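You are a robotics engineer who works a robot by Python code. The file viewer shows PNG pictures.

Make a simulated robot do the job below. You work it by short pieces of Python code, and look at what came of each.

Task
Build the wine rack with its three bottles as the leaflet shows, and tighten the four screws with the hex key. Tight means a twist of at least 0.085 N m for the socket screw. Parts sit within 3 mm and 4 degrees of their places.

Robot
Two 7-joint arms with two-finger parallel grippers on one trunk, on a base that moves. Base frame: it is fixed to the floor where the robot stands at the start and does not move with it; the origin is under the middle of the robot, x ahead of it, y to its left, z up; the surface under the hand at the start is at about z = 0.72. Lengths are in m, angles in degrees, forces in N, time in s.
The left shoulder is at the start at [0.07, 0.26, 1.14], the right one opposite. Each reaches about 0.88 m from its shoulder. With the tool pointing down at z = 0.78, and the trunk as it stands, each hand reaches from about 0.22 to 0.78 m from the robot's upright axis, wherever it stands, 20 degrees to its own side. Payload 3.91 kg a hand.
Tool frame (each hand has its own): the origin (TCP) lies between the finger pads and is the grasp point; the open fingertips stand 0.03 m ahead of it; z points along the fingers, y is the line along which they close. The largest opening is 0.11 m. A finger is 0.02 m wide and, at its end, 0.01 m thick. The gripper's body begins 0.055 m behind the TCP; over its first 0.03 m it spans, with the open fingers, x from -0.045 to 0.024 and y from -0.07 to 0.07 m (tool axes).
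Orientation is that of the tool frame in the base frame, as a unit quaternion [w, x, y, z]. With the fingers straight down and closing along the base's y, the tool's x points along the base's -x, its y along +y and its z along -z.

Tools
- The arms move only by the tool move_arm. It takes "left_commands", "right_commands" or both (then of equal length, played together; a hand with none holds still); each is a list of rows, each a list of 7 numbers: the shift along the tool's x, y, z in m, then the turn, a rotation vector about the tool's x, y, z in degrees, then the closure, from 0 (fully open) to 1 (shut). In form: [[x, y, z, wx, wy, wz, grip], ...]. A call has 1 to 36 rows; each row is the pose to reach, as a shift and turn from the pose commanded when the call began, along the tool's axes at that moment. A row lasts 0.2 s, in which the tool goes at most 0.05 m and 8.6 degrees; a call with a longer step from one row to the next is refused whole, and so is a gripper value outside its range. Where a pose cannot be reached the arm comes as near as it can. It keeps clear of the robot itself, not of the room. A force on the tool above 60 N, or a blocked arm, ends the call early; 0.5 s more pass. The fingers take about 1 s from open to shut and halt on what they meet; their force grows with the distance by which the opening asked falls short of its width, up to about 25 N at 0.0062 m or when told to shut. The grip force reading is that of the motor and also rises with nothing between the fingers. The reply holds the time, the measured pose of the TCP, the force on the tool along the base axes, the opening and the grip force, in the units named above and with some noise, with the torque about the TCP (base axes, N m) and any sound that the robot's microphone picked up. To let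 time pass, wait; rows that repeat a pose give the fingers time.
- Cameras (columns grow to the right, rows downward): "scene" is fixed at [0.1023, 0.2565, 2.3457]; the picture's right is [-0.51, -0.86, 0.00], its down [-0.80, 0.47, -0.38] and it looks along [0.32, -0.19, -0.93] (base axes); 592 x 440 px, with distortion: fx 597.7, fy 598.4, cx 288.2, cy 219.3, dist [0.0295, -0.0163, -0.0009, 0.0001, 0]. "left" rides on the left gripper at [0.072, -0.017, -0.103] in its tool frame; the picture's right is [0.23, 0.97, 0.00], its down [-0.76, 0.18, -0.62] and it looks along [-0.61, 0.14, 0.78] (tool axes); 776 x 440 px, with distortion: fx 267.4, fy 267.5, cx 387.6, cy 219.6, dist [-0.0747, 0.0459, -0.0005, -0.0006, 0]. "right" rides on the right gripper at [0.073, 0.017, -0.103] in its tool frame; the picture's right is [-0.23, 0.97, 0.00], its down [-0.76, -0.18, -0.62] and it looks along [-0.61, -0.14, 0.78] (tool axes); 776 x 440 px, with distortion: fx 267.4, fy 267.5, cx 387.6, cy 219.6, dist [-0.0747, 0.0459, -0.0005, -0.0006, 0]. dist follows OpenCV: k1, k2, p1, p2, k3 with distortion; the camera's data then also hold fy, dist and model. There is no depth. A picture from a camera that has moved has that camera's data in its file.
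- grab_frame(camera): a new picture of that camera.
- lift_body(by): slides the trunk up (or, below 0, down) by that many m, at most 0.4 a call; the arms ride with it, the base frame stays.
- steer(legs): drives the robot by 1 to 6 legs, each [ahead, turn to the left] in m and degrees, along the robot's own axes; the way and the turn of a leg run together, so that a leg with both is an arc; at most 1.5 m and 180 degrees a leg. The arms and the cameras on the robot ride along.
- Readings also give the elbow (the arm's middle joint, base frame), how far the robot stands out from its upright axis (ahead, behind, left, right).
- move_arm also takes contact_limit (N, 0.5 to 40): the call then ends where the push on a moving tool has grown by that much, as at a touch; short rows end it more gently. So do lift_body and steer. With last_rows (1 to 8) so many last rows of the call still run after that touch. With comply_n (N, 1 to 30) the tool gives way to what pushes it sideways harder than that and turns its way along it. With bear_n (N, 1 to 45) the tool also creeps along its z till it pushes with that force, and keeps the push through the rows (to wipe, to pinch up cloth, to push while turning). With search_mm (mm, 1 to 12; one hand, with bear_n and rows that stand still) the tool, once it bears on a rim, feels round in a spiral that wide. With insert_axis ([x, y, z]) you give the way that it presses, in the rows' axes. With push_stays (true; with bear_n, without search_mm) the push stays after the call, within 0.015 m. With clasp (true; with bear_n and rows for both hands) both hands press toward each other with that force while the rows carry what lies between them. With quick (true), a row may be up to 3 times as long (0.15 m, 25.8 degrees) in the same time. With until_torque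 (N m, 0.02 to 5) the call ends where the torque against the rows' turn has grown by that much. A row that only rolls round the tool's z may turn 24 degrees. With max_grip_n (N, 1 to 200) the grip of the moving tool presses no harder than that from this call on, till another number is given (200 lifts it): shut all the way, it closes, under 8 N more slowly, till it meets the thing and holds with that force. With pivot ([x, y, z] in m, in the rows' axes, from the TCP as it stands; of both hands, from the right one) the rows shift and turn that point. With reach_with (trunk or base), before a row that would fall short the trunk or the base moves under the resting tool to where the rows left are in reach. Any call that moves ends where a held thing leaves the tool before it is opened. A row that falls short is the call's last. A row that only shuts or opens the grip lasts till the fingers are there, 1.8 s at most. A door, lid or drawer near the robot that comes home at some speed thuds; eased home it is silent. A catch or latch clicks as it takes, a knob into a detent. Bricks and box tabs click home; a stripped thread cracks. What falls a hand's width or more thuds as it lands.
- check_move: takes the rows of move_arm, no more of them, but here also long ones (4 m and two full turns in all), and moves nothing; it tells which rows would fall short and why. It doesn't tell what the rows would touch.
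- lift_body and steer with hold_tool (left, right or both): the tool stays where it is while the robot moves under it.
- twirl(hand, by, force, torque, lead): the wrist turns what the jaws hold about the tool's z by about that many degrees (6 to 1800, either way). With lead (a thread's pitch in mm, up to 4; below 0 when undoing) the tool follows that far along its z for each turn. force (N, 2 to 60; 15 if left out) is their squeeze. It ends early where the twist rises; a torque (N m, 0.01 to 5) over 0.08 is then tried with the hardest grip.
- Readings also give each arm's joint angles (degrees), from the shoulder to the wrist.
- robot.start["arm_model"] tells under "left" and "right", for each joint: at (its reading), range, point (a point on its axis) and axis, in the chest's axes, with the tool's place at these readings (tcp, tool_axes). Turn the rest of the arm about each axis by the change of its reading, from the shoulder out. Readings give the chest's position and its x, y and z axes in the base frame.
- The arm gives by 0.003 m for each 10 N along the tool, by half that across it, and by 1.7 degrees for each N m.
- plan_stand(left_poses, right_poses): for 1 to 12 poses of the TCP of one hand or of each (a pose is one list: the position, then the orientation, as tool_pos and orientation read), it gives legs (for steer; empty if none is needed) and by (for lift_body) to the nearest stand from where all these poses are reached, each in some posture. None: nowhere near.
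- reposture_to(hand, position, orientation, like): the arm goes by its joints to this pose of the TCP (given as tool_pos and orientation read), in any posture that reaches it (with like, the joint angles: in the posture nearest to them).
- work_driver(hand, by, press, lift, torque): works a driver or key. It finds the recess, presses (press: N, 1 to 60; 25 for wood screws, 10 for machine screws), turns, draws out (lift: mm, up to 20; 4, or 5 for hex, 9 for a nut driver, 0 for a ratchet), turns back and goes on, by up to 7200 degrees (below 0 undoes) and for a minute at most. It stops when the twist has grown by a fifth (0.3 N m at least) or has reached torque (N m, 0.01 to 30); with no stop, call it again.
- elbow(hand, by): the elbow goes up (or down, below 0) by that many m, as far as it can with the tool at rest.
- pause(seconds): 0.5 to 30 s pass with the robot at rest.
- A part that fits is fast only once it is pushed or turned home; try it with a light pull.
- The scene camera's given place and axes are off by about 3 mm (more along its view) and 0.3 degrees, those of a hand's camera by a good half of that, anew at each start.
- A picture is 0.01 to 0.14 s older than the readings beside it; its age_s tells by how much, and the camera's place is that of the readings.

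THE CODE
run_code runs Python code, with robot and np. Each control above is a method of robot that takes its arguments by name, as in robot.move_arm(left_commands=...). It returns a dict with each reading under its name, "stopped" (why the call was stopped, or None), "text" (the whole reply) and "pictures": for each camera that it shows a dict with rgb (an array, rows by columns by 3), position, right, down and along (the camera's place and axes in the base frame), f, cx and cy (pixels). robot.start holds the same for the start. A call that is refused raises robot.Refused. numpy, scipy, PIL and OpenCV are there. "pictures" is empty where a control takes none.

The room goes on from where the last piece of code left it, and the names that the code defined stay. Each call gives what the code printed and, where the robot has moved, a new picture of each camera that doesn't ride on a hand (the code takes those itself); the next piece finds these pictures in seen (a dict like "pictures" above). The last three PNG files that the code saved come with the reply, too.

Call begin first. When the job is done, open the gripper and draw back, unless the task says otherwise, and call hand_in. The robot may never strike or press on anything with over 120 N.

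Request:
begin()

```text
The code runs in /workdir/runs/start0.
t: 0.0
left_tool_pos: [0.4515, 0.0666, 1.1055]
left_orientation: [0.0, -0.001, 1.0, 0.0]
left_contact_force: [0.0, 0.8, 0.0]
left_ft_torque: [0.0, -0.02, -0.02]
left_finger_gap: 0.1099
left_gripper_force: 0.0
left_joint angles: [138.7, 8.4, -114.2, 105.3, -60.9, 42.3, -172.5]
left_elbow: [0.3297, 0.2881, 1.4158]
right_tool_pos: [0.4282, -0.3085, 1.0962]
right_orientation: [0.0, 0.0, 1.0, 0.0]
right_contact_force: [-0.6, 0.4, -1.0]
right_ft_torque: [-0.01, 0.0, -0.01]
right_finger_gap: 0.1101
right_gripper_force: 0.1
right_joint angles: [-27.0, 144.0, 41.9, 121.2, -62.4, 38.5, 163.5]
right_elbow: [0.2323, -0.4647, 1.4135]
trunk travel left (down, up): [-0.65, 0.29]
robot x, y, heading: [-0.0028, 0.0009, 0.0]
stands out: [0.5, 0.284, 0.356, 0.547]
chest position: [0.0001, -0.0004, 1.1398]
chest axes: [[1.0, 0.0, -0.0002], [0.0, 1.0, 0.0001], [0.0002, -0.0001, 1.0]]
at 0 s; pictures: scene
```

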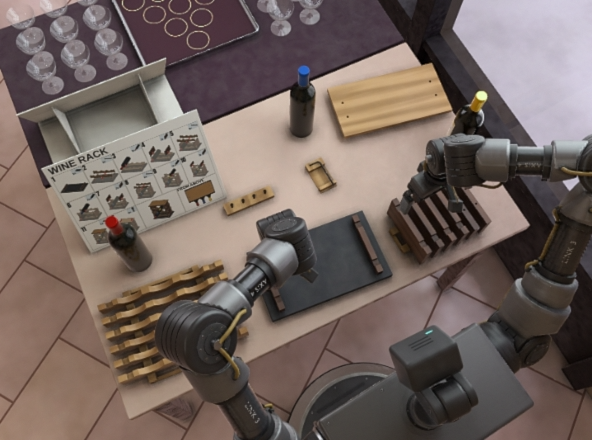

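```python
import numpy as np, cv2, json
from PIL import Image
print(robot.start.keys())
print(robot.start['arm_model'])
def save(img,name,s=1):
    if s!=1: img=cv2.resize(img,None,fx=s,fy=s,interpolation=cv2.INTER_CUBIC)
    Image.fromarray(img).save(name)
sc=robot.grab_frame(camera='scene')
print(sc.keys(), sc['pictures'].keys())
p=sc['pictures']['scene']; print({k:v for k,v in p.items() if k!='rgb'})
save(p['rgb'],'scene.png',3)
for h in ['left','right']:
    r=robot.grab_frame(camera=h); p=r['pictures'][h]; print({k:v for k,v in p.items() if k!='rgb'}); save(p['rgb'],h+'.png',2)
```

```text
dict_keys(['stopped', 'text', 't', 'left_tool_pos', 'left_orientation', 'left_contact_force', 'left_ft_torque', 'left_finger_gap', 'left_gripper_force', 'left_joint angles', 'left_elbow', 'right_tool_pos', 'right_orientation', 'right_contact_force', 'right_ft_torque', 'right_finger_gap', 'right_gripper_force', 'right_joint angles', 'right_elbow', 'trunk travel left (down, up)', 'robot x, y, heading', 'stands out', 'chest position', 'chest axes', 'pictures', 'arm_model'])
{'left': {'at': [138.71, 8.41, -114.16, 105.28, -60.94, 42.25, -172.46], 'range': [[-66.0, 170.0], [-23.0, 147.0], [-147.0, 147.0], [2.0, 144.0], [-84.0, 84.0], [-115.0, 115.0], [-172.0, 172.0]], 'point': [[0.0698, 0.1879, 0.0001], [0.0698, 0.2603, 0.0001], [0.1439, 0.2769, 0.0844], [0.3291, 0.2877, 0.2761], [0.4005, 0.0737, 0.2135], [0.4522, 0.0669, 0.1561], [0.4522, 0.0669, 0.1011]], 'axis': [[0.0, -1.0, 0.0001], [-0.7515, 0.0001, 0.6598], [-0.6526, -0.1464, -0.7434], [0.6461, 0.4048, -0.647], [-0.7339, 0.0967, -0.6724], [0.1306, 0.9914, 0.0], [0.0001, 0.0, 1.0]], 'slides': [False, False, False, False, False, False, False], 'tcp': [0.4521, 0.0669, -0.0339], 'tool_axes': [[-1.0, -0.0007, 0.0001], [-0.0007, 1.0,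 0.0], [-0.0001, 0.0, -1.0]]}, 'right': {'at': [-27.03, 143.97, 41.92, 121.2, -62.36, 38.47, 163.48], 'range': [[-66.0, 170.0], [-23.0, 147.0], [-147.0, 147.0], [2.0, 144.0], [-84.0, 84.0], [-115.0, 115.0], [-172.0, 172.0]], 'point': [[0.0698, -0.1877, 0.0001], [0.0698, -0.26, 0.0001], [0.1115, -0.3268, 0.0819], [0.2349, -0.4658, 0.2731], [0.3811, -0.2948, 0.2082], [0.4273, -0.3085, 0.1475], [0.4274, -0.3085, 0.0925]], 'axis': [[0.0, -1.0, 0.0001], [-0.8908, 0.0001, 0.4543], [0.3674, -0.5881, 0.7205], [-0.3964, 0.6018, 0.6934], [0.7501, -0.2232, 0.6225], [0.2851, 0.9585, 0.0001], [0.0006, 0.0, -1.0]], 'slides': [False, False, False, False, False, False, False], 'tcp': [0.4274, -0.3085, -0.0425], 'tool_axes': [[-1.0, 0.0008, -0.0006], [0.0008, 1.0, 0.0], [0.0006, 0.0, -1.0]]}}
dict_keys(['stopped', 'text', 'taken', 'pictures']) dict_keys(['scene'])
{'position': array([0.1023, 0.2565, 2.3457]), 'right': array([-0.5076, -0.8616,  0.    ]), 'down': array([-0.798 ,  0.4701, -0.3771]), 'along': array([ 0.3249, -0.1914, -0.9262]), 'f': 597.7, 'cx': 288.2, 'cy': 219.3, 'fy': 598.4, 'dist': array([ 0.0295, -0.0163, -0.0009,  0.0001,  0.    ]), 'model': 'radial', 'age_s': 0.034}
{'position': array([0.3816, 0.0497, 1.2088]), 'right': array([-2.296e-01,  9.733e-01, -2.000e-04]), 'down': array([0.7615, 0.1798, 0.6228]), 'along': array([ 0.6062,  0.1427, -0.7824]), 'f': 267.4, 'cx': 387.6, 'cy': 219.6, 'fy': 267.5, 'dist': array([-0.0747,  0.0459, -0.0005, -0.0006,  0.    ]), 'model': 'radial', 'age_s': 0.039}
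{'position': array([ 0.3558, -0.2928,  1.2008]), 'right': array([ 0.2289,  0.9735, -0.001 ]), 'down': array([ 0.7617, -0.1784,  0.6229]), 'along': array([ 0.6062, -0.1433, -0.7823]), 'f': 267.4, 'cx': 387.6, 'cy': 219.6, 'fy': 267.5, 'dist': array([-0.0747,  0.0459, -0.0005, -0.0006,  0.    ]), 'model': 'radial', 'age_s': 0.043}
at 0 s; pictures: scene.png, left.png, right.png
```

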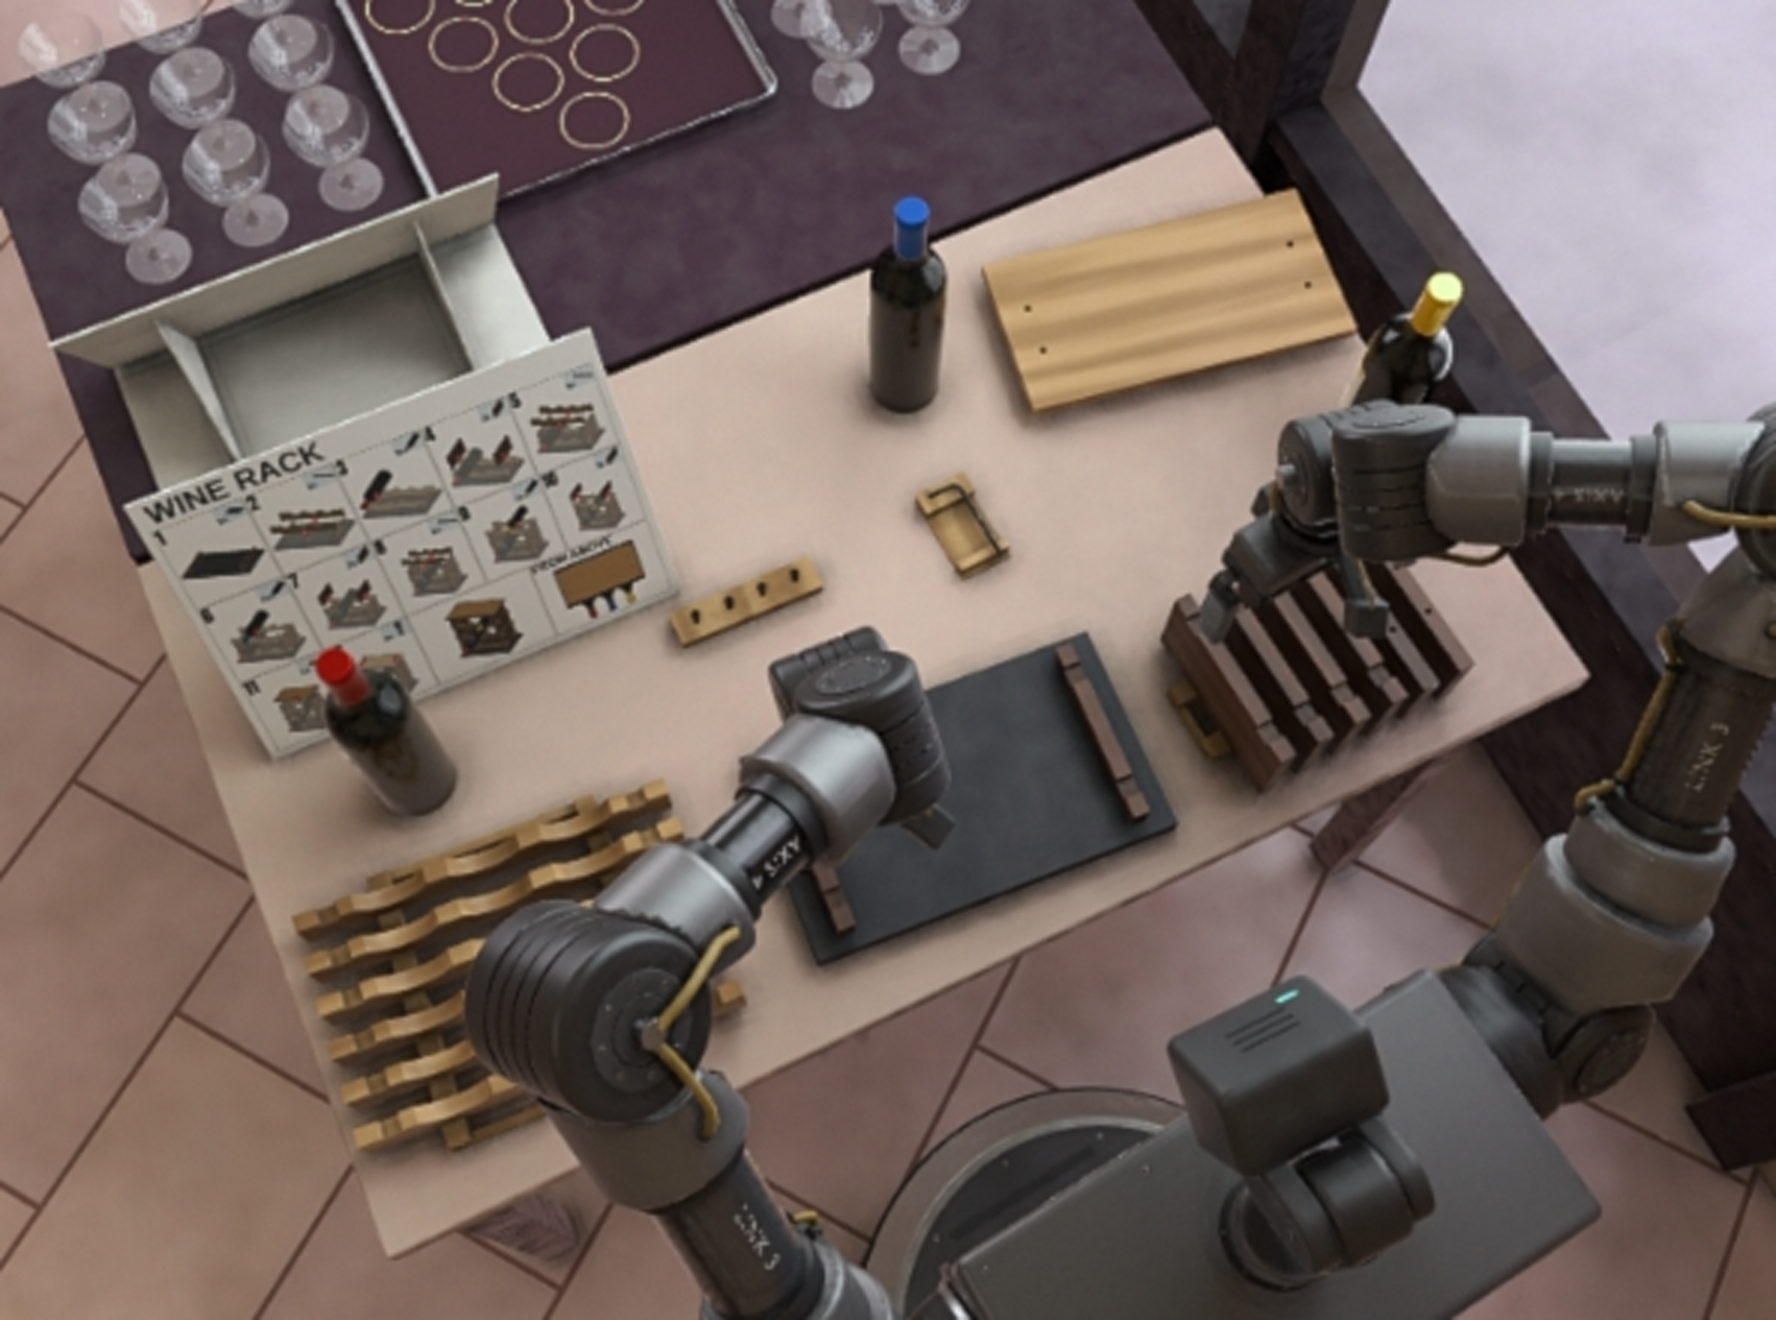

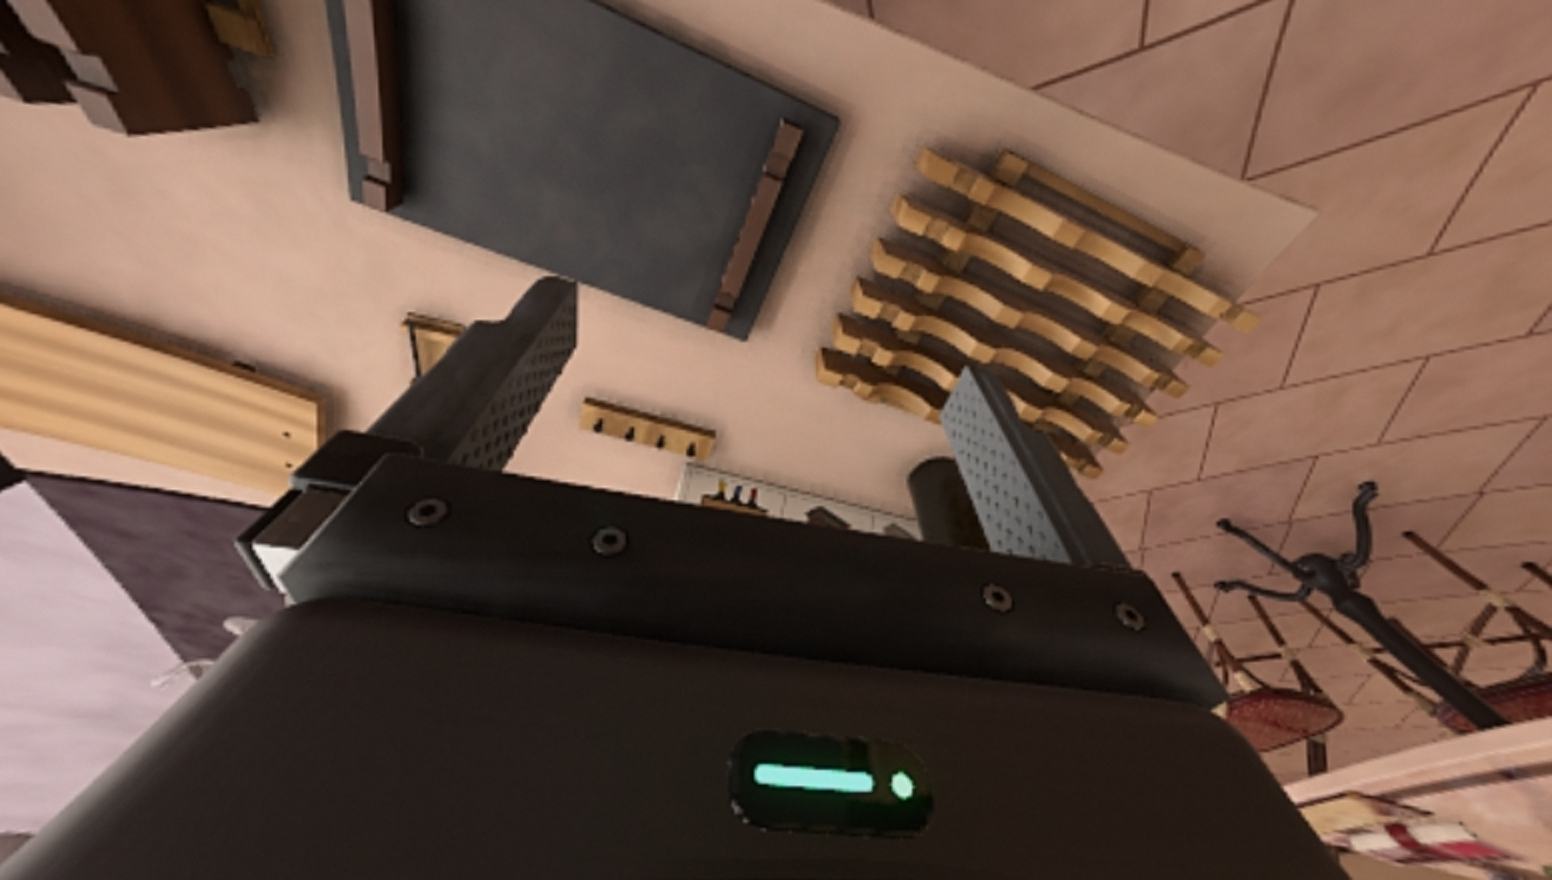

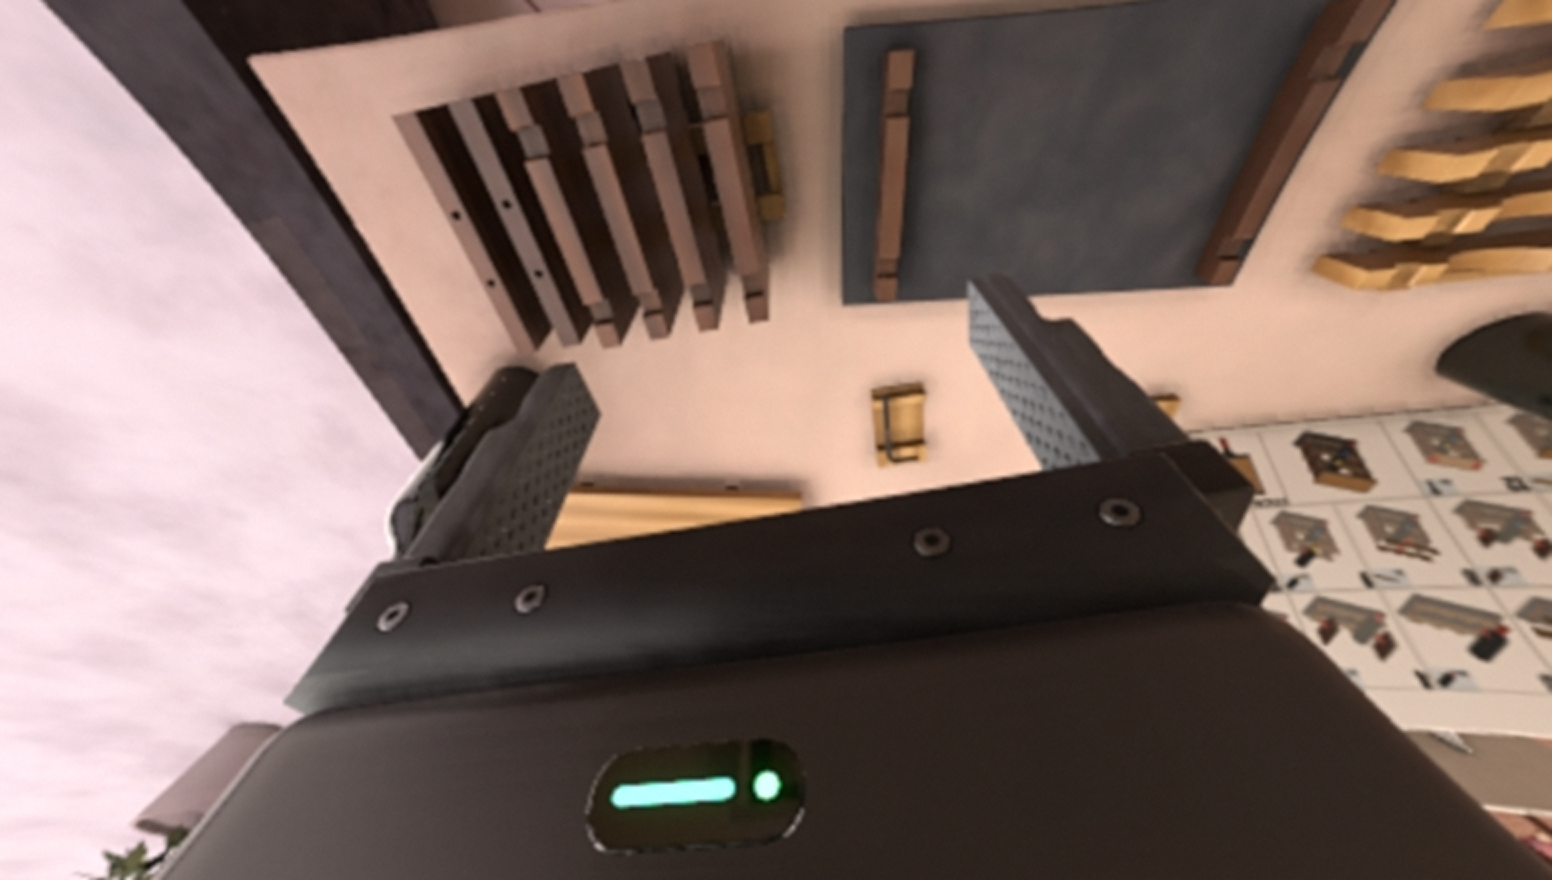

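```python
from scipy.spatial.transform import Rotation as Rot, Slerp
import time
S=dict(robot.start)
def upd(r):
    for k,v in r.items():
        if k not in('pictures',): S[k]=v
    return r
def q2R(q): return Rot.from_quat([q[1],q[2],q[3],q[0]]).as_matrix()
def R2q(R):
    q=Rot.from_matrix(R).as_quat(); return [float(q[3]),float(q[0]),float(q[1]),float(q[2])]
def pose(h): return np.array(S[h+'_tool_pos'],float), q2R(S[h+'_orientation'])
def K(p): return np.array([[p['f'],0,p['cx']],[0,p.get('fy',p['f']),p['cy']],[0,0,1]])
def camR(p):
    M=np.array([p['right'],p['down'],p['along']]).T
    u,s,vt=np.linalg.svd(M); return u@vt
def ray(p,uv):
    n=cv2.undistortPointsIter(np.array([[uv]],float),K(p),np.array(p['dist'],float),None,None,(3,50,1e-9))[0,0]
    d=camR(p)@np.array([n[0],n[1],1]); return np.array(p['position'],float),d/np.linalg.norm(d)
def onz(p,uv,z):
    o,d=ray(p,uv); return o+d*(z-o[2])/d[2]
def proj(p,X):
    X=np.atleast_2d(np.array(X,float)); Xc=(X-p['position'])@camR(p)
    uv,_=cv2.projectPoints(Xc,np.zeros(3),np.zeros(3),K(p),np.array(p['dist'],float)); return uv[:,0]
def tri(obs):
    A=np.zeros((3,3));b=np.zeros(3)
    rs=[ray(p,uv) for p,uv in obs]
    for o,d in rs:
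        M=np.eye(3)-np.outer(d,d);A+=M;b+=M@o
    X=np.linalg.solve(A,b)
    return X,[float(np.linalg.norm(np.cross(X-o,d))) for o,d in rs]
PIC={}
def grab(c,name=None):
    p=robot.grab_frame(camera=c)['pictures'][c]
    if name: PIC[name]=p
    return p
np.set_printoptions(precision=4,suppress=True,linewidth=160)
sc=grab('scene','s0')
for n,uv in dict(leafBL=(275,757),leafBR=(678,593),tableFL=(390,1255),tableFR=(1588,680),tableBR=(1217,128),baseFL=(820,965),baseFR=(1176,828),baseBR=(1088,635),red=(415,785),blue=(905,385),screwblk=(745,603),key=(962,525),top=(1170,300),rails=(520,960),sides=(1320,690)).items():
    print(n,onz(sc,(uv[0]/3-1/3,uv[1]/3-1/3),0.72))
for z in (0.85,0.9,0.95,1.0):
    print(z,onz(sc,(128/3,503/3),z),onz(sc,(588/3,328/3),z))
```

```text
leafBL [0.8716 0.4578 0.72  ]
leafBR [0.828  0.0453 0.72  ]
tableFL [0.4039 0.5531 0.72  ]
tableFR [ 0.2977 -0.6718  0.72  ]
tableBR [ 1.0213 -0.7367  0.72  ]
baseFL [0.4335 0.1098 0.72  ]
baseFR [ 0.3762 -0.2441  0.72  ]
baseBR [ 0.5834 -0.2808  0.72  ]
red [0.7785 0.355  0.72  ]
blue [ 0.9171 -0.2712  0.72  ]
screwblk [ 0.7848 -0.0068  0.72  ]
key [ 0.7488 -0.2372  0.72  ]
top [ 0.8627 -0.567   0.72  ]
rails [0.577  0.3439 0.72  ]
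sides [ 0.4207 -0.4428  0.72  ]
0.85 [1.1077 0.4583 0.85  ] [1.0611 0.0035 0.85  ]
0.9 [1.0741 0.4515 0.9   ] [1.029 0.012 0.9  ]
0.95 [1.0405 0.4448 0.95  ] [0.997  0.0204 0.95  ]
1.0 [1.0069 0.438  1.    ] [0.9649 0.0289 1.    ]
at 0 s; pictures: none, as the robot has not moved
```

```python
GR={'left':0.0,'right':0.0}
def Rz(a): return Rot.from_euler('z',a,degrees=True).as_matrix()
def Ry(a): return Rot.from_euler('y',a,degrees=True).as_matrix()
def Rx(a): return Rot.from_euler('x',a,degrees=True).as_matrix()
R0=np.diag([-1.,1,-1])
def down(yaw=0,tilt=0): # yaw about base z; tilt>0 swings the fingers toward the tool's -x side
    return Rz(yaw)@Ry(-tilt)@R0
def mkrows(h,wps,step=0.04,astep=7.5,p0R0=None):
    p0,Rr=p0R0 if p0R0 is not None else pose(h)
    rows=[];pc,Rc,gc=p0,Rr,GR[h]
    for w in wps:
        p,R=np.array(w[0],float),w[1]; g=w[2] if len(w)>2 and w[2] is not None else gc
        rv=Rot.from_matrix(Rc.T@R).as_rotvec()
        n=max(1,int(np.ceil(max(np.linalg.norm(p-pc)/step,np.degrees(np.linalg.norm(rv))/astep))))
        for i in range(1,n+1):
            t=i/n; pi=pc+(p-pc)*t; Ri=Rc@Rot.from_rotvec(rv*t).as_matrix()
            rows.append([*map(float,Rr.T@(pi-p0)),*map(float,np.degrees(Rot.from_matrix(Rr.T@Ri).as_rotvec())),float(g)])
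        pc,Rc,gc=p,R,g
    return rows
def st(h):
    p,R=pose(h)
    print(h,'p',p,'z',R[:,2],'x',R[:,0],'F',S[h+'_contact_force'],'T',S[h+'_ft_torque'],'gap',S[h+'_finger_gap'],'gf',S[h+'_gripper_force'],'q',S[h+'_joint angles'],'stop:',S['stopped'])
def chk(h,wps):
    r=robot.check_move(**{h+'_commands':mkrows(h,wps,0.08,15)}); print(r['text']); return r
CAM={'left':np.array([0.072,-0.017,-0.103]),'right':np.array([0.073,0.017,-0.103])}
for z in (0.95,0.98,1.0,1.02,1.05):
    print(z,onz(sc,(337/3,665/3),z),onz(sc,(911/3,214/3),z),onz(sc,(1445/3,290/3),z))
R=down(-5,30); p=np.array([0.62,0.18,1.12])-R@CAM['left']; print(p)
r=chk('left',[(p,R)]); print(r.keys())
```

```text
0.95 [0.8105 0.3519 0.95  ] [ 0.9544 -0.2957  0.95  ] [ 0.6348 -0.6719  0.95  ]
0.98 [0.7952 0.3499 0.98  ] [ 0.9361 -0.2838  0.98  ] [ 0.6234 -0.6519  0.98  ]
1.0 [0.7851 0.3485 1.    ] [ 0.9238 -0.2759  1.    ] [ 0.6158 -0.6386  1.    ]
1.02 [0.7749 0.3471 1.02  ] [ 0.9116 -0.268   1.02  ] [ 0.6081 -0.6253  1.02  ]
1.05 [0.7597 0.3451 1.05  ] [ 0.8933 -0.2561  1.05  ] [ 0.5967 -0.6054  1.05  ]
[0.7349 0.187  1.0668]
left hand would fall short: row 2, 3, 4 (row 2: joint 3, 7 at its end (1 is at the shoulder); short by 0.06 m and 6.0 degrees; another posture of the arm reaches the last pose; with reach_with the robot looks for a place from which the rows are in reach)
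dict_keys(['stopped', 'text', 'left hand would fall short', 'pictures'])
at 0 s; pictures: scene
```

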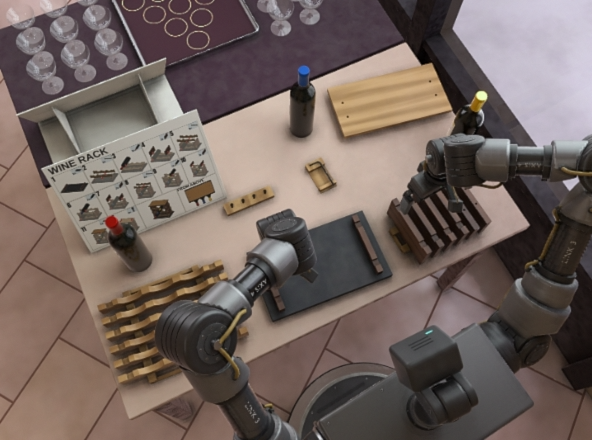

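```python
from scipy.optimize import least_squares
AM=robot.start['arm_model']
def chest():
    return np.array(S['chest position'],float), np.array(S['chest axes'],float).T
def fk(h,q,ch=None,allp=False):
    m=AM[h]; R=np.eye(3); t=np.zeros(3); pts=[]
    for i in range(7):
        a=np.array(m['axis'][i]);a=a/np.linalg.norm(a); P=np.array(m['point'][i])
        pts.append(R@P+t)
        Ri=Rot.from_rotvec(a*np.radians(q[i]-m['at'][i])).as_matrix()
        t=R@(P-Ri@P)+t; R=R@Ri
    p=R@np.array(m['tcp'])+t; Rt=R@np.array(m['tool_axes']).T
    c,Rc=ch if ch is not None else chest()
    if allp: return Rc@p+c,Rc@Rt,[Rc@x+c for x in pts]
    return Rc@p+c,Rc@Rt
def ik(h,p,R,q0,ch=None,w=0.0005):
    rg=np.array(AM[h]['range']); mid=rg.mean(1); half=(rg[:,1]-rg[:,0])/2
    def f(q):
        pp,RR=fk(h,q,ch)
        return np.r_[(pp-p)*10,Rot.from_matrix(RR@R.T).as_rotvec()*3,w*20*((q-mid)/half)**3]
    r=least_squares(f,np.clip(q0,rg[:,0]+.01,rg[:,1]-.01),bounds=(rg[:,0],rg[:,1]),x_scale=50,max_nfev=60)
    e=np.linalg.norm(f(r.x)[:6]); return r.x,e,float(np.min(np.minimum(r.x-rg[:,0],rg[:,1]-r.x)))
def iks(h,p,R,n=12,ch=None,show=True):
    rg=np.array(AM[h]['range']); rs=np.random.RandomState(0); out=[]
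    for i in range(n):
        q,e,m=ik(h,np.array(p),R,rs.uniform(rg[:,0],rg[:,1]),ch)
        if e<0.01 and not any(np.abs(q-o[0]).max()<15 for o in out): out.append((q,m,fk(h,q,ch,True)[2][3]))
    out.sort(key=lambda o:-o[1])
    if show:
        for q,m,el in out: print(np.round(q),'margin',round(m),'elbow',np.round(el,2))
    return out
t0=time.time()
print(fk('left',S['left_joint angles'])[0])
print('view');o=iks('left',p,R)
for yaw in (0,90,180,-90):
    print('left yaw',yaw);iks('left',[0.5,0.1,0.85],down(yaw))
    print('right yaw',yaw);iks('right',[0.5,-0.25,0.85],down(yaw))
print(time.time()-t0)
```

```text
[0.452  0.0666 1.1055]
view
[ 114.   16. -108.   65.  -68.    5.  136.] margin 16 elbow [0.41 0.34 1.28]
[  65.   -5.   -4.   76.    2. -111.    1.] margin 4 elbow [0.42 0.22 1.01]
[  66.   -3.  -13.   75.   21. -112.  -12.] margin 3 elbow [0.43 0.24 1.01]
left yaw 0
[ 117.    1. -142.  104.  -36.   15. -172.] margin 0 elbow [0.42 0.25 1.29]
right yaw 0
left yaw 90
[ 105.   11. -119.  102.  -62.    9.  -90.] margin 22 elbow [0.44 0.3  1.22]
right yaw 90
[ 105.   32. -121.  109.  -65.    5.   74.] margin 19 elbow [ 0.4  -0.44  1.21]
left yaw 180
[ 105.   11. -119.  102.  -62.    9.   -1.] margin 22 elbow [0.44 0.3  1.22]
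right yaw 180
[ 105.   32. -121.  109.  -64.    5.  -16.] margin 20 elbow [ 0.4  -0.44  1.21]
left yaw -90
[ 104.   11. -119.  102.  -62.    9.   89.] margin 22 elbow [0.44 0.3  1.22]
right yaw -90
[ 106.   32. -121.  109.  -64.    6. -106.] margin 20 elbow [ 0.4  -0.44  1.21]
16.796210289001465
at 0 s; pictures: none, as the robot has not moved
```

```python
def go(h,wps,step=0.04,astep=7.5,show=True,**kw):
    if isinstance(wps,tuple): wps=[wps]
    rows=mkrows(h,wps,step,astep)
    assert len(rows)<=36,len(rows)
    r=upd(robot.move_arm(**{h+'_commands':rows},**kw)); 
    if r['stopped'] is None: GR[h]=rows[-1][6]
    if show or r['stopped']: st(h)
    extra(r)
    return r
def extra(r):
    for k,v in r.items():
        if k not in robot.start and k!='pictures' and k!='taken': print('   >>',k,':',v)
def repost(h,p,R,like=None):
    kw={} if like is None else dict(like=[float(x) for x in like])
    r=upd(robot.reposture_to(hand=h,position=[float(x) for x in p],orientation=R2q(R),**kw)); st(h); extra(r); return r
for tilt in (-60,-75):
    R=down(175,tilt); p=np.array([0.62,0.18,1.12])-R@CAM['left']; print(p,R[:,2],R[:,0]); iks('left',p,R,n=8)
    R=down(175,tilt); p=np.array([0.72,0.14,1.0])-R@CAM['left']; print(p,R[:,2],R[:,0]); iks('left',p,R,n=8)
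```

```text
[0.6715 0.1584 1.0061] [ 0.8627 -0.0755 -0.5   ] [ 0.4981 -0.0436  0.866 ]
[  41.   -3.   -3.  108.  -48.  -89. -132.] margin 20 elbow [0.34 0.24 0.87]
[ 93.  30. -88. 107. -66. -52. -31.] margin 18 elbow [0.41 0.42 1.16]
[0.7715 0.1184 0.8861] [ 0.8627 -0.0755 -0.5   ] [ 0.4981 -0.0436  0.866 ]
[ 68.  21. -75.  77. -24. -52. -87.] margin 44 elbow [0.41 0.37 1.01]
[ 38. -16.  -4.  77.  21. -54. 158.] margin 7 elbow [0.32 0.15 0.88]
[0.6991 0.156  1.0238] [ 0.9623 -0.0842 -0.2588] [ 0.2578 -0.0226  0.9659]
[ 70.  34. -69. 107. -21. -68. -88.] margin 37 elbow [0.38 0.45 1.04]
[ 35. -11. -10. 107.  26. -65. 155.] margin 12 elbow [0.3  0.18 0.85]
[0.7991 0.116  0.9038] [ 0.9623 -0.0842 -0.2588] [ 0.2578 -0.0226  0.9659]
[  60.   18.  -73.   73.   10.  -46. -116.] margin 41 elbow [0.4  0.35 0.97]
[ 38. -16.  -0.  73.  10. -35. 163.] margin 7 elbow [0.32 0.15 0.87]
at 0 s; pictures: none, as the robot has not moved
```

```python
R=down(175,-70)
o=iks('left',[0.6,0.15,1.12],R,n=8)
r=repost('left',[0.6,0.15,1.12],R,like=[75,34,-72,115,-30,-68,-80])
print(r['text'])
p=grab('left','l1'); save(p['rgb'],'left.png',2)
```

```text
[ 131.   19. -121.  126.  -66.  -47.   11.] margin 18 elbow [0.36 0.36 1.37]
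[  49.    9.  -29.  127.    9. -102. -161.] margin 11 elbow [0.37 0.31 0.91]
left p [0.5999 0.1507 1.119 ] z [ 0.9371 -0.0783 -0.3401] x [ 0.339  -0.0281  0.9404] F [-0.6, 0.0, -0.1] T [-0.03, -0.03, 0.0] gap 0.1099 gf 0.0 q [128.5, 20.3, -117.9, 126.2, -70.1, -47.7, 11.5] stop: None
t: 3.9
left_tool_pos: [0.5999, 0.1507, 1.119]
left_orientation: [0.024, 0.818, -0.034, 0.574]
left_contact_force: [-0.6, 0.0, -0.1]
left_ft_torque: [-0.03, -0.03, 0.0]
left_finger_gap: 0.1099
left_gripper_force: 0.0
left_joint angles: [128.5, 20.3, -117.9, 126.2, -70.1, -47.7, 11.5]
left_elbow: [0.3627, 0.3621, 1.3579]
right_tool_pos: [0.4282, -0.3082, 1.0961]
right_orientation: [0.0, 0.0, 1.0, 0.0]
right_contact_force: [-0.3, 0.9, 1.0]
right_ft_torque: [-0.03, 0.02, 0.04]
right_finger_gap: 0.1101
right_gripper_force: 0.0
right_joint angles: [-27.2, 143.9, 41.9, 121.3, -62.3, 38.3, 163.5]
right_elbow: [0.2381, -0.4655, 1.416]
trunk travel left (down, up): [-0.65, 0.29]
robot x, y, heading: [-0.0028, 0.0009, 0.0]
stands out: [0.637, 0.284, 0.44, 0.546]
chest position: [-0.0, -0.0005, 1.1417]
chest axes: [[1.0, 0.0, 0.0], [0.0, 1.0, -0.0003], [0.0, 0.0003, 1.0]]
at 4 s; pictures: scene, left.png
```

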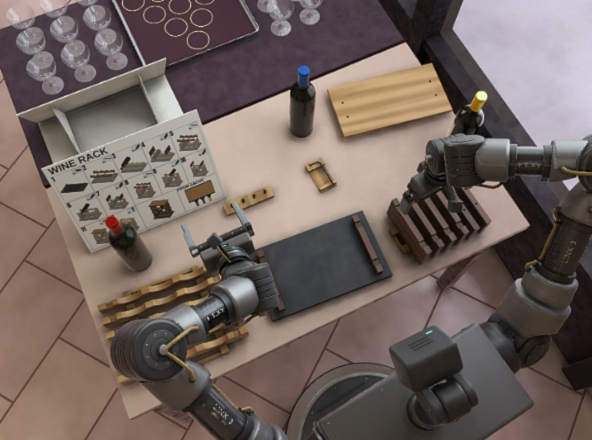

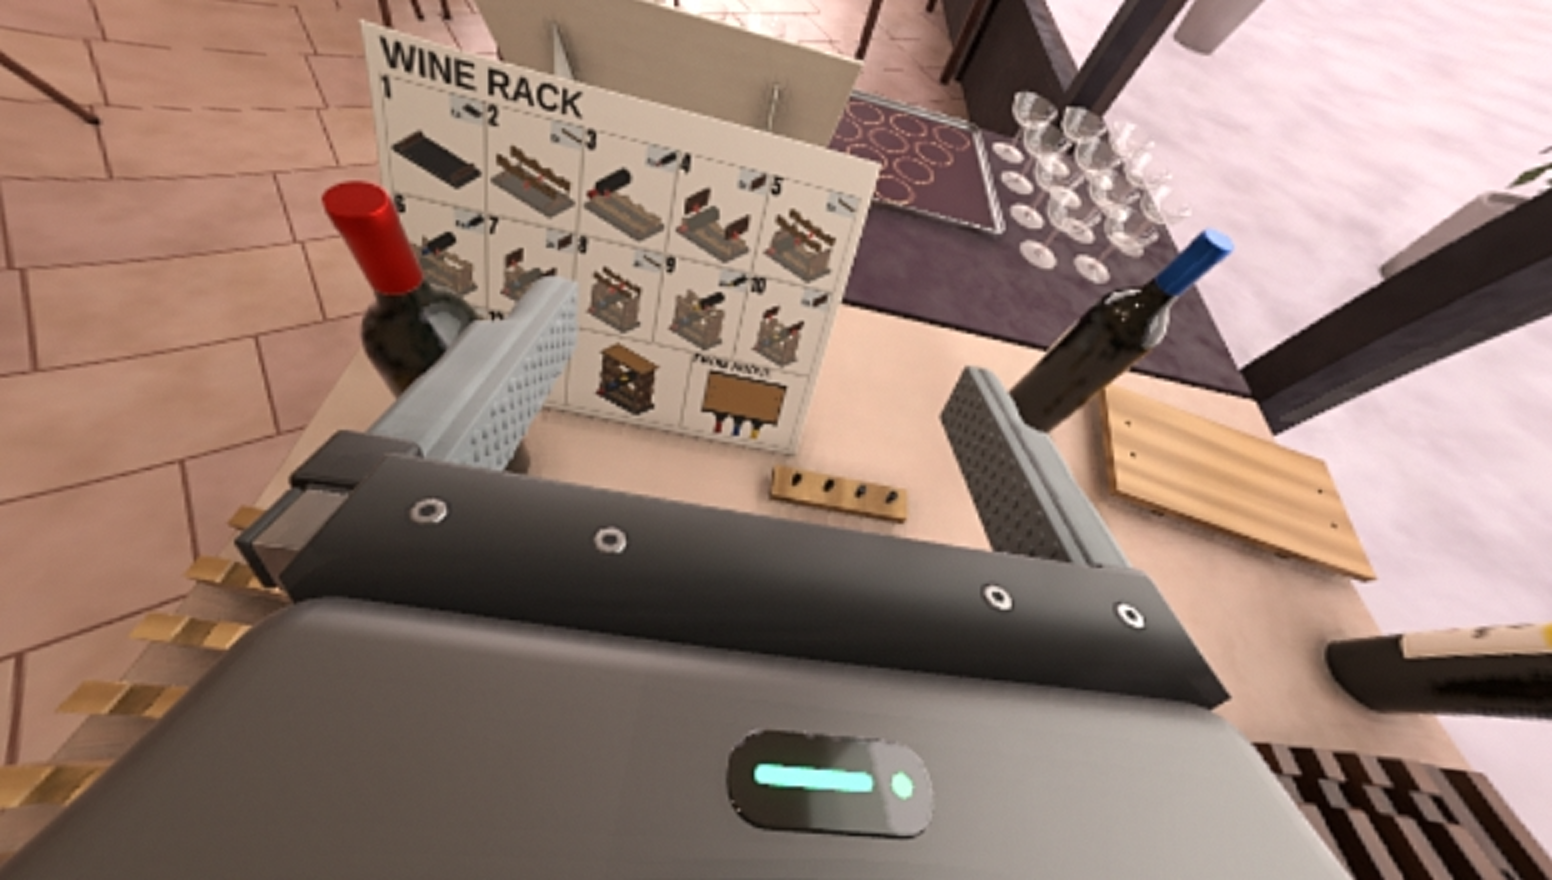

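```python
def U(u,v,s): return ((u+.5)/s-.5,(v+.5)/s-.5)
l1=PIC['l1']; s0=PIC['s0']
TL=tri([(l1,U(360,20,2)),(s0,U(125,503,3))]);TR=tri([(l1,U(880,164,2)),(s0,U(588,328,3))]);BR=tri([(l1,U(798,455,2)),(s0,U(678,593,3))])
print(TL,TR,BR)
print('red',tri([(l1,U(357,200,2)),(s0,U(335,664,3))]))
print('blue',tri([(l1,U(1214,241,2)),(s0,U(911,212,3))]))
```

```text
(array([1.0223, 0.4459, 0.9774]), [0.003054409684550851, 0.0030544096845507777]) (array([0.9823, 0.0235, 0.9741]), [0.0014761140816149532, 0.0014761140816148708]) (array([0.8172, 0.0444, 0.7359]), [0.004574183685422458, 0.004574183685422296])
red (array([0.781 , 0.3502, 1.0105]), [0.0018209857747976902, 0.001820985774797638])
blue (array([ 0.9202, -0.2744,  1.0082]), [0.001917147847985791, 0.001917147847985447])
at 4 s; pictures: none, as the robot has not moved
```

```python
def rectify(p,O,ex,ey,w,h,res):
    u,v=np.meshgrid(np.arange(int(w/res))*res,np.arange(int(h/res))*res)
    X=O+u[...,None]*ex+v[...,None]*ey
    Xc=(X.reshape(-1,3)-p['position'])@camR(p)
    x=Xc[:,0]/Xc[:,2];y=Xc[:,1]/Xc[:,2];k1,k2,p1,p2,k3=p['dist'];r2=x*x+y*y;f=1+k1*r2+k2*r2*r2
    xd=x*f+2*p1*x*y+p2*(r2+2*x*x); yd=y*f+p1*(r2+2*y*y)+2*p2*x*y
    mx=(xd*p['f']+p['cx']);my=(yd*p['fy']+p['cy']); mx[Xc[:,2]<0.01]=-10
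    return cv2.remap(p['rgb'],mx.reshape(u.shape).astype(np.float32),my.reshape(u.shape).astype(np.float32),cv2.INTER_CUBIC)
def grabn(c,name=None,n=4):
    ps=[grab(c) for i in range(n)]
    p=dict(ps[-1]); p['rgb']=np.clip(np.mean([x['rgb'].astype(float) for x in ps],0)+.5,0,255).astype(np.uint8)
    for k in('position','right','down','along'): p[k]=np.mean([x[k] for x in ps],0)
    if name: PIC[name]=p
    return p
LO=np.array([1.0223,0.4459,0.9774]); Lx=np.array([0.9823,0.0235,0.9774])-LO; Lx/=np.linalg.norm(Lx)
Ly=np.array([0.872,0.458,0.72])-LO; Ly-=Lx*(Ly@Lx); Ly/=np.linalg.norm(Ly); Ln=np.cross(Ly,Lx); print(Ln)
R=down(178,-65)
wp=[([0.72,0.14,1.02],R),([0.85,0.15,0.915],R)]
chk('left',wp)
r=go('left',wp)
p=grabn('left','l2'); save(p['rgb'],'left.png',2); save(rectify(p,LO,Lx,Ly,0.425,0.30,0.00025),'rect.png')
```

```text
[-0.859   0.0813  0.5054]
every row is in reach
left p [0.85   0.1475 0.915 ] z [ 0.9036 -0.0368 -0.4267] x [ 0.4264 -0.0169  0.9044] F [-0.1, -0.1, 0.1] T [-0.01, -0.02, 0.01] gap 0.1099 gf 0.1 q [91.9, 10.0, -123.7, 55.8, -18.3, -29.3, -46.5] stop: None
   >> left joints allow a turn about the tool's z of : [140.0, -320.0]
at 6 s; pictures: scene, left.png, rect.png
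```

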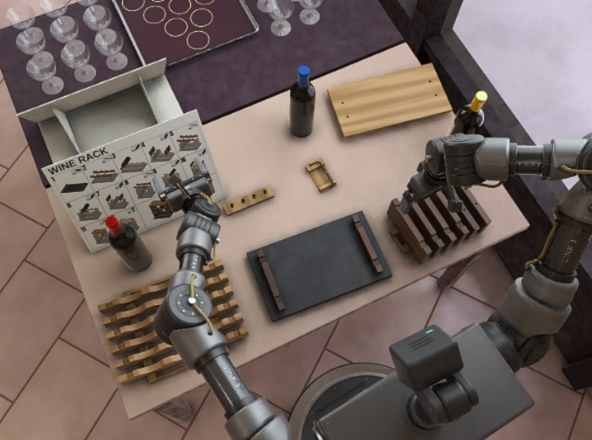

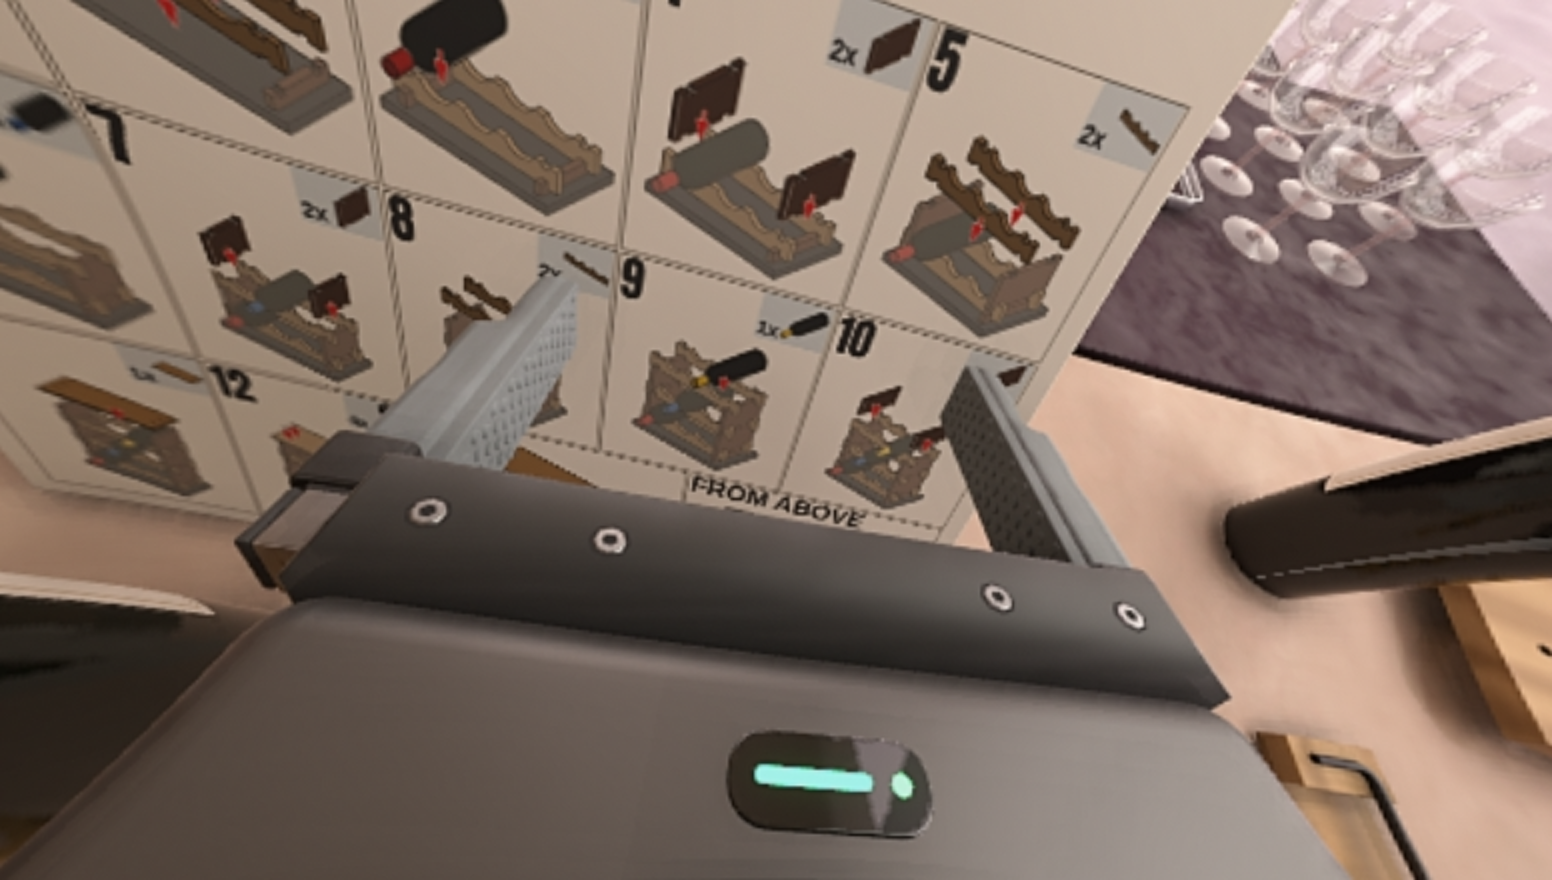

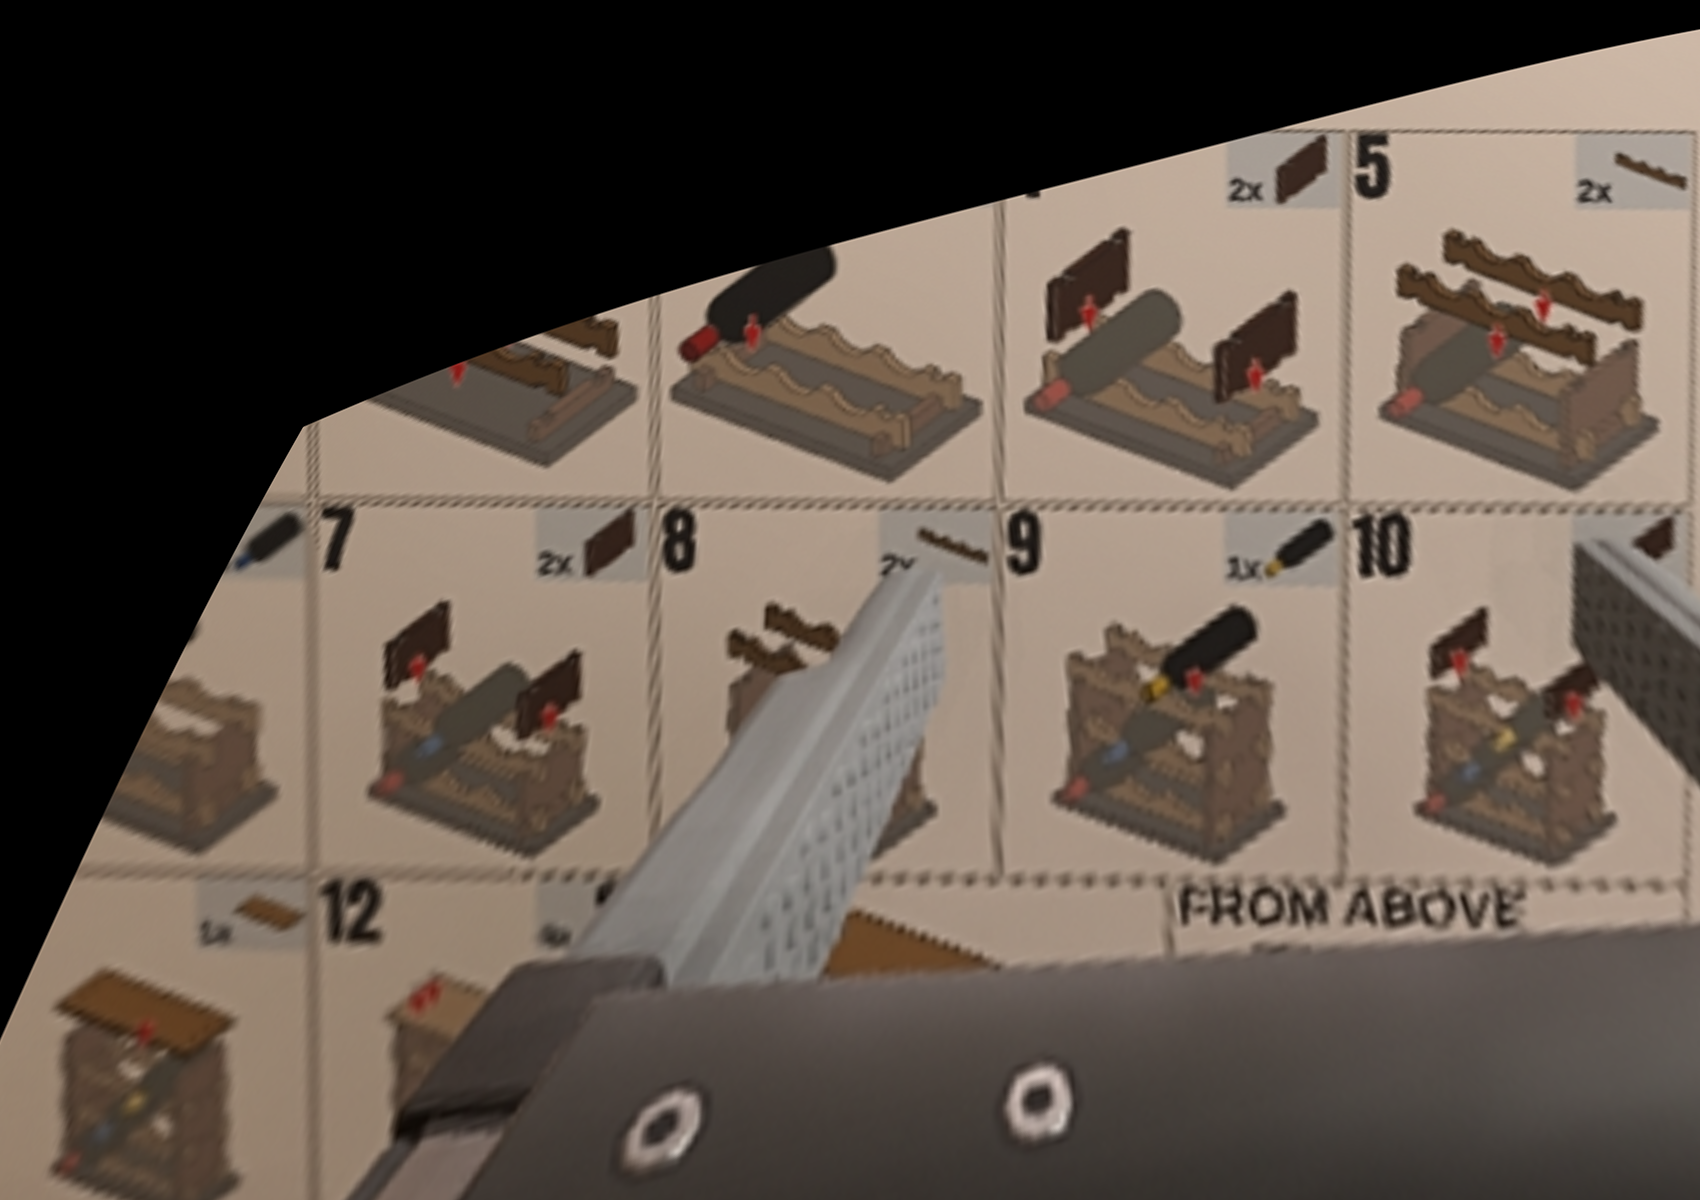

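```python
R=down(178,-58)
r=go('left',[([0.80,0.17,0.88],R),([0.785,0.17,0.81],R)])
p=grabn('left','l3'); save(rectify(p,LO+Ly*0.12,Lx,Ly,0.425,0.19,0.00025),'rect1.png')
R=down(205,-65)
wp=[([0.80,0.17,0.90],down(178,-62)),([0.86,0.2,0.97],down(190,-65)),([0.89,0.24,0.97],R)]
chk('left',wp)
```

```text
left p [0.7861 0.1705 0.8081] z [ 0.849  -0.0293 -0.5276] x [ 0.5274 -0.0157  0.8495] F [0.3, -0.4, -0.6] T [0.01, -0.02, 0.0] gap 0.1099 gf 0.1 q [84.5, 16.1, -123.4, 66.5, -15.6, -36.4, -48.3] stop: None
   >> left joints allow a turn about the tool's z of : [140.0, -310.0]
every row is in reach
at 8 s; pictures: scene, rect1.png
```

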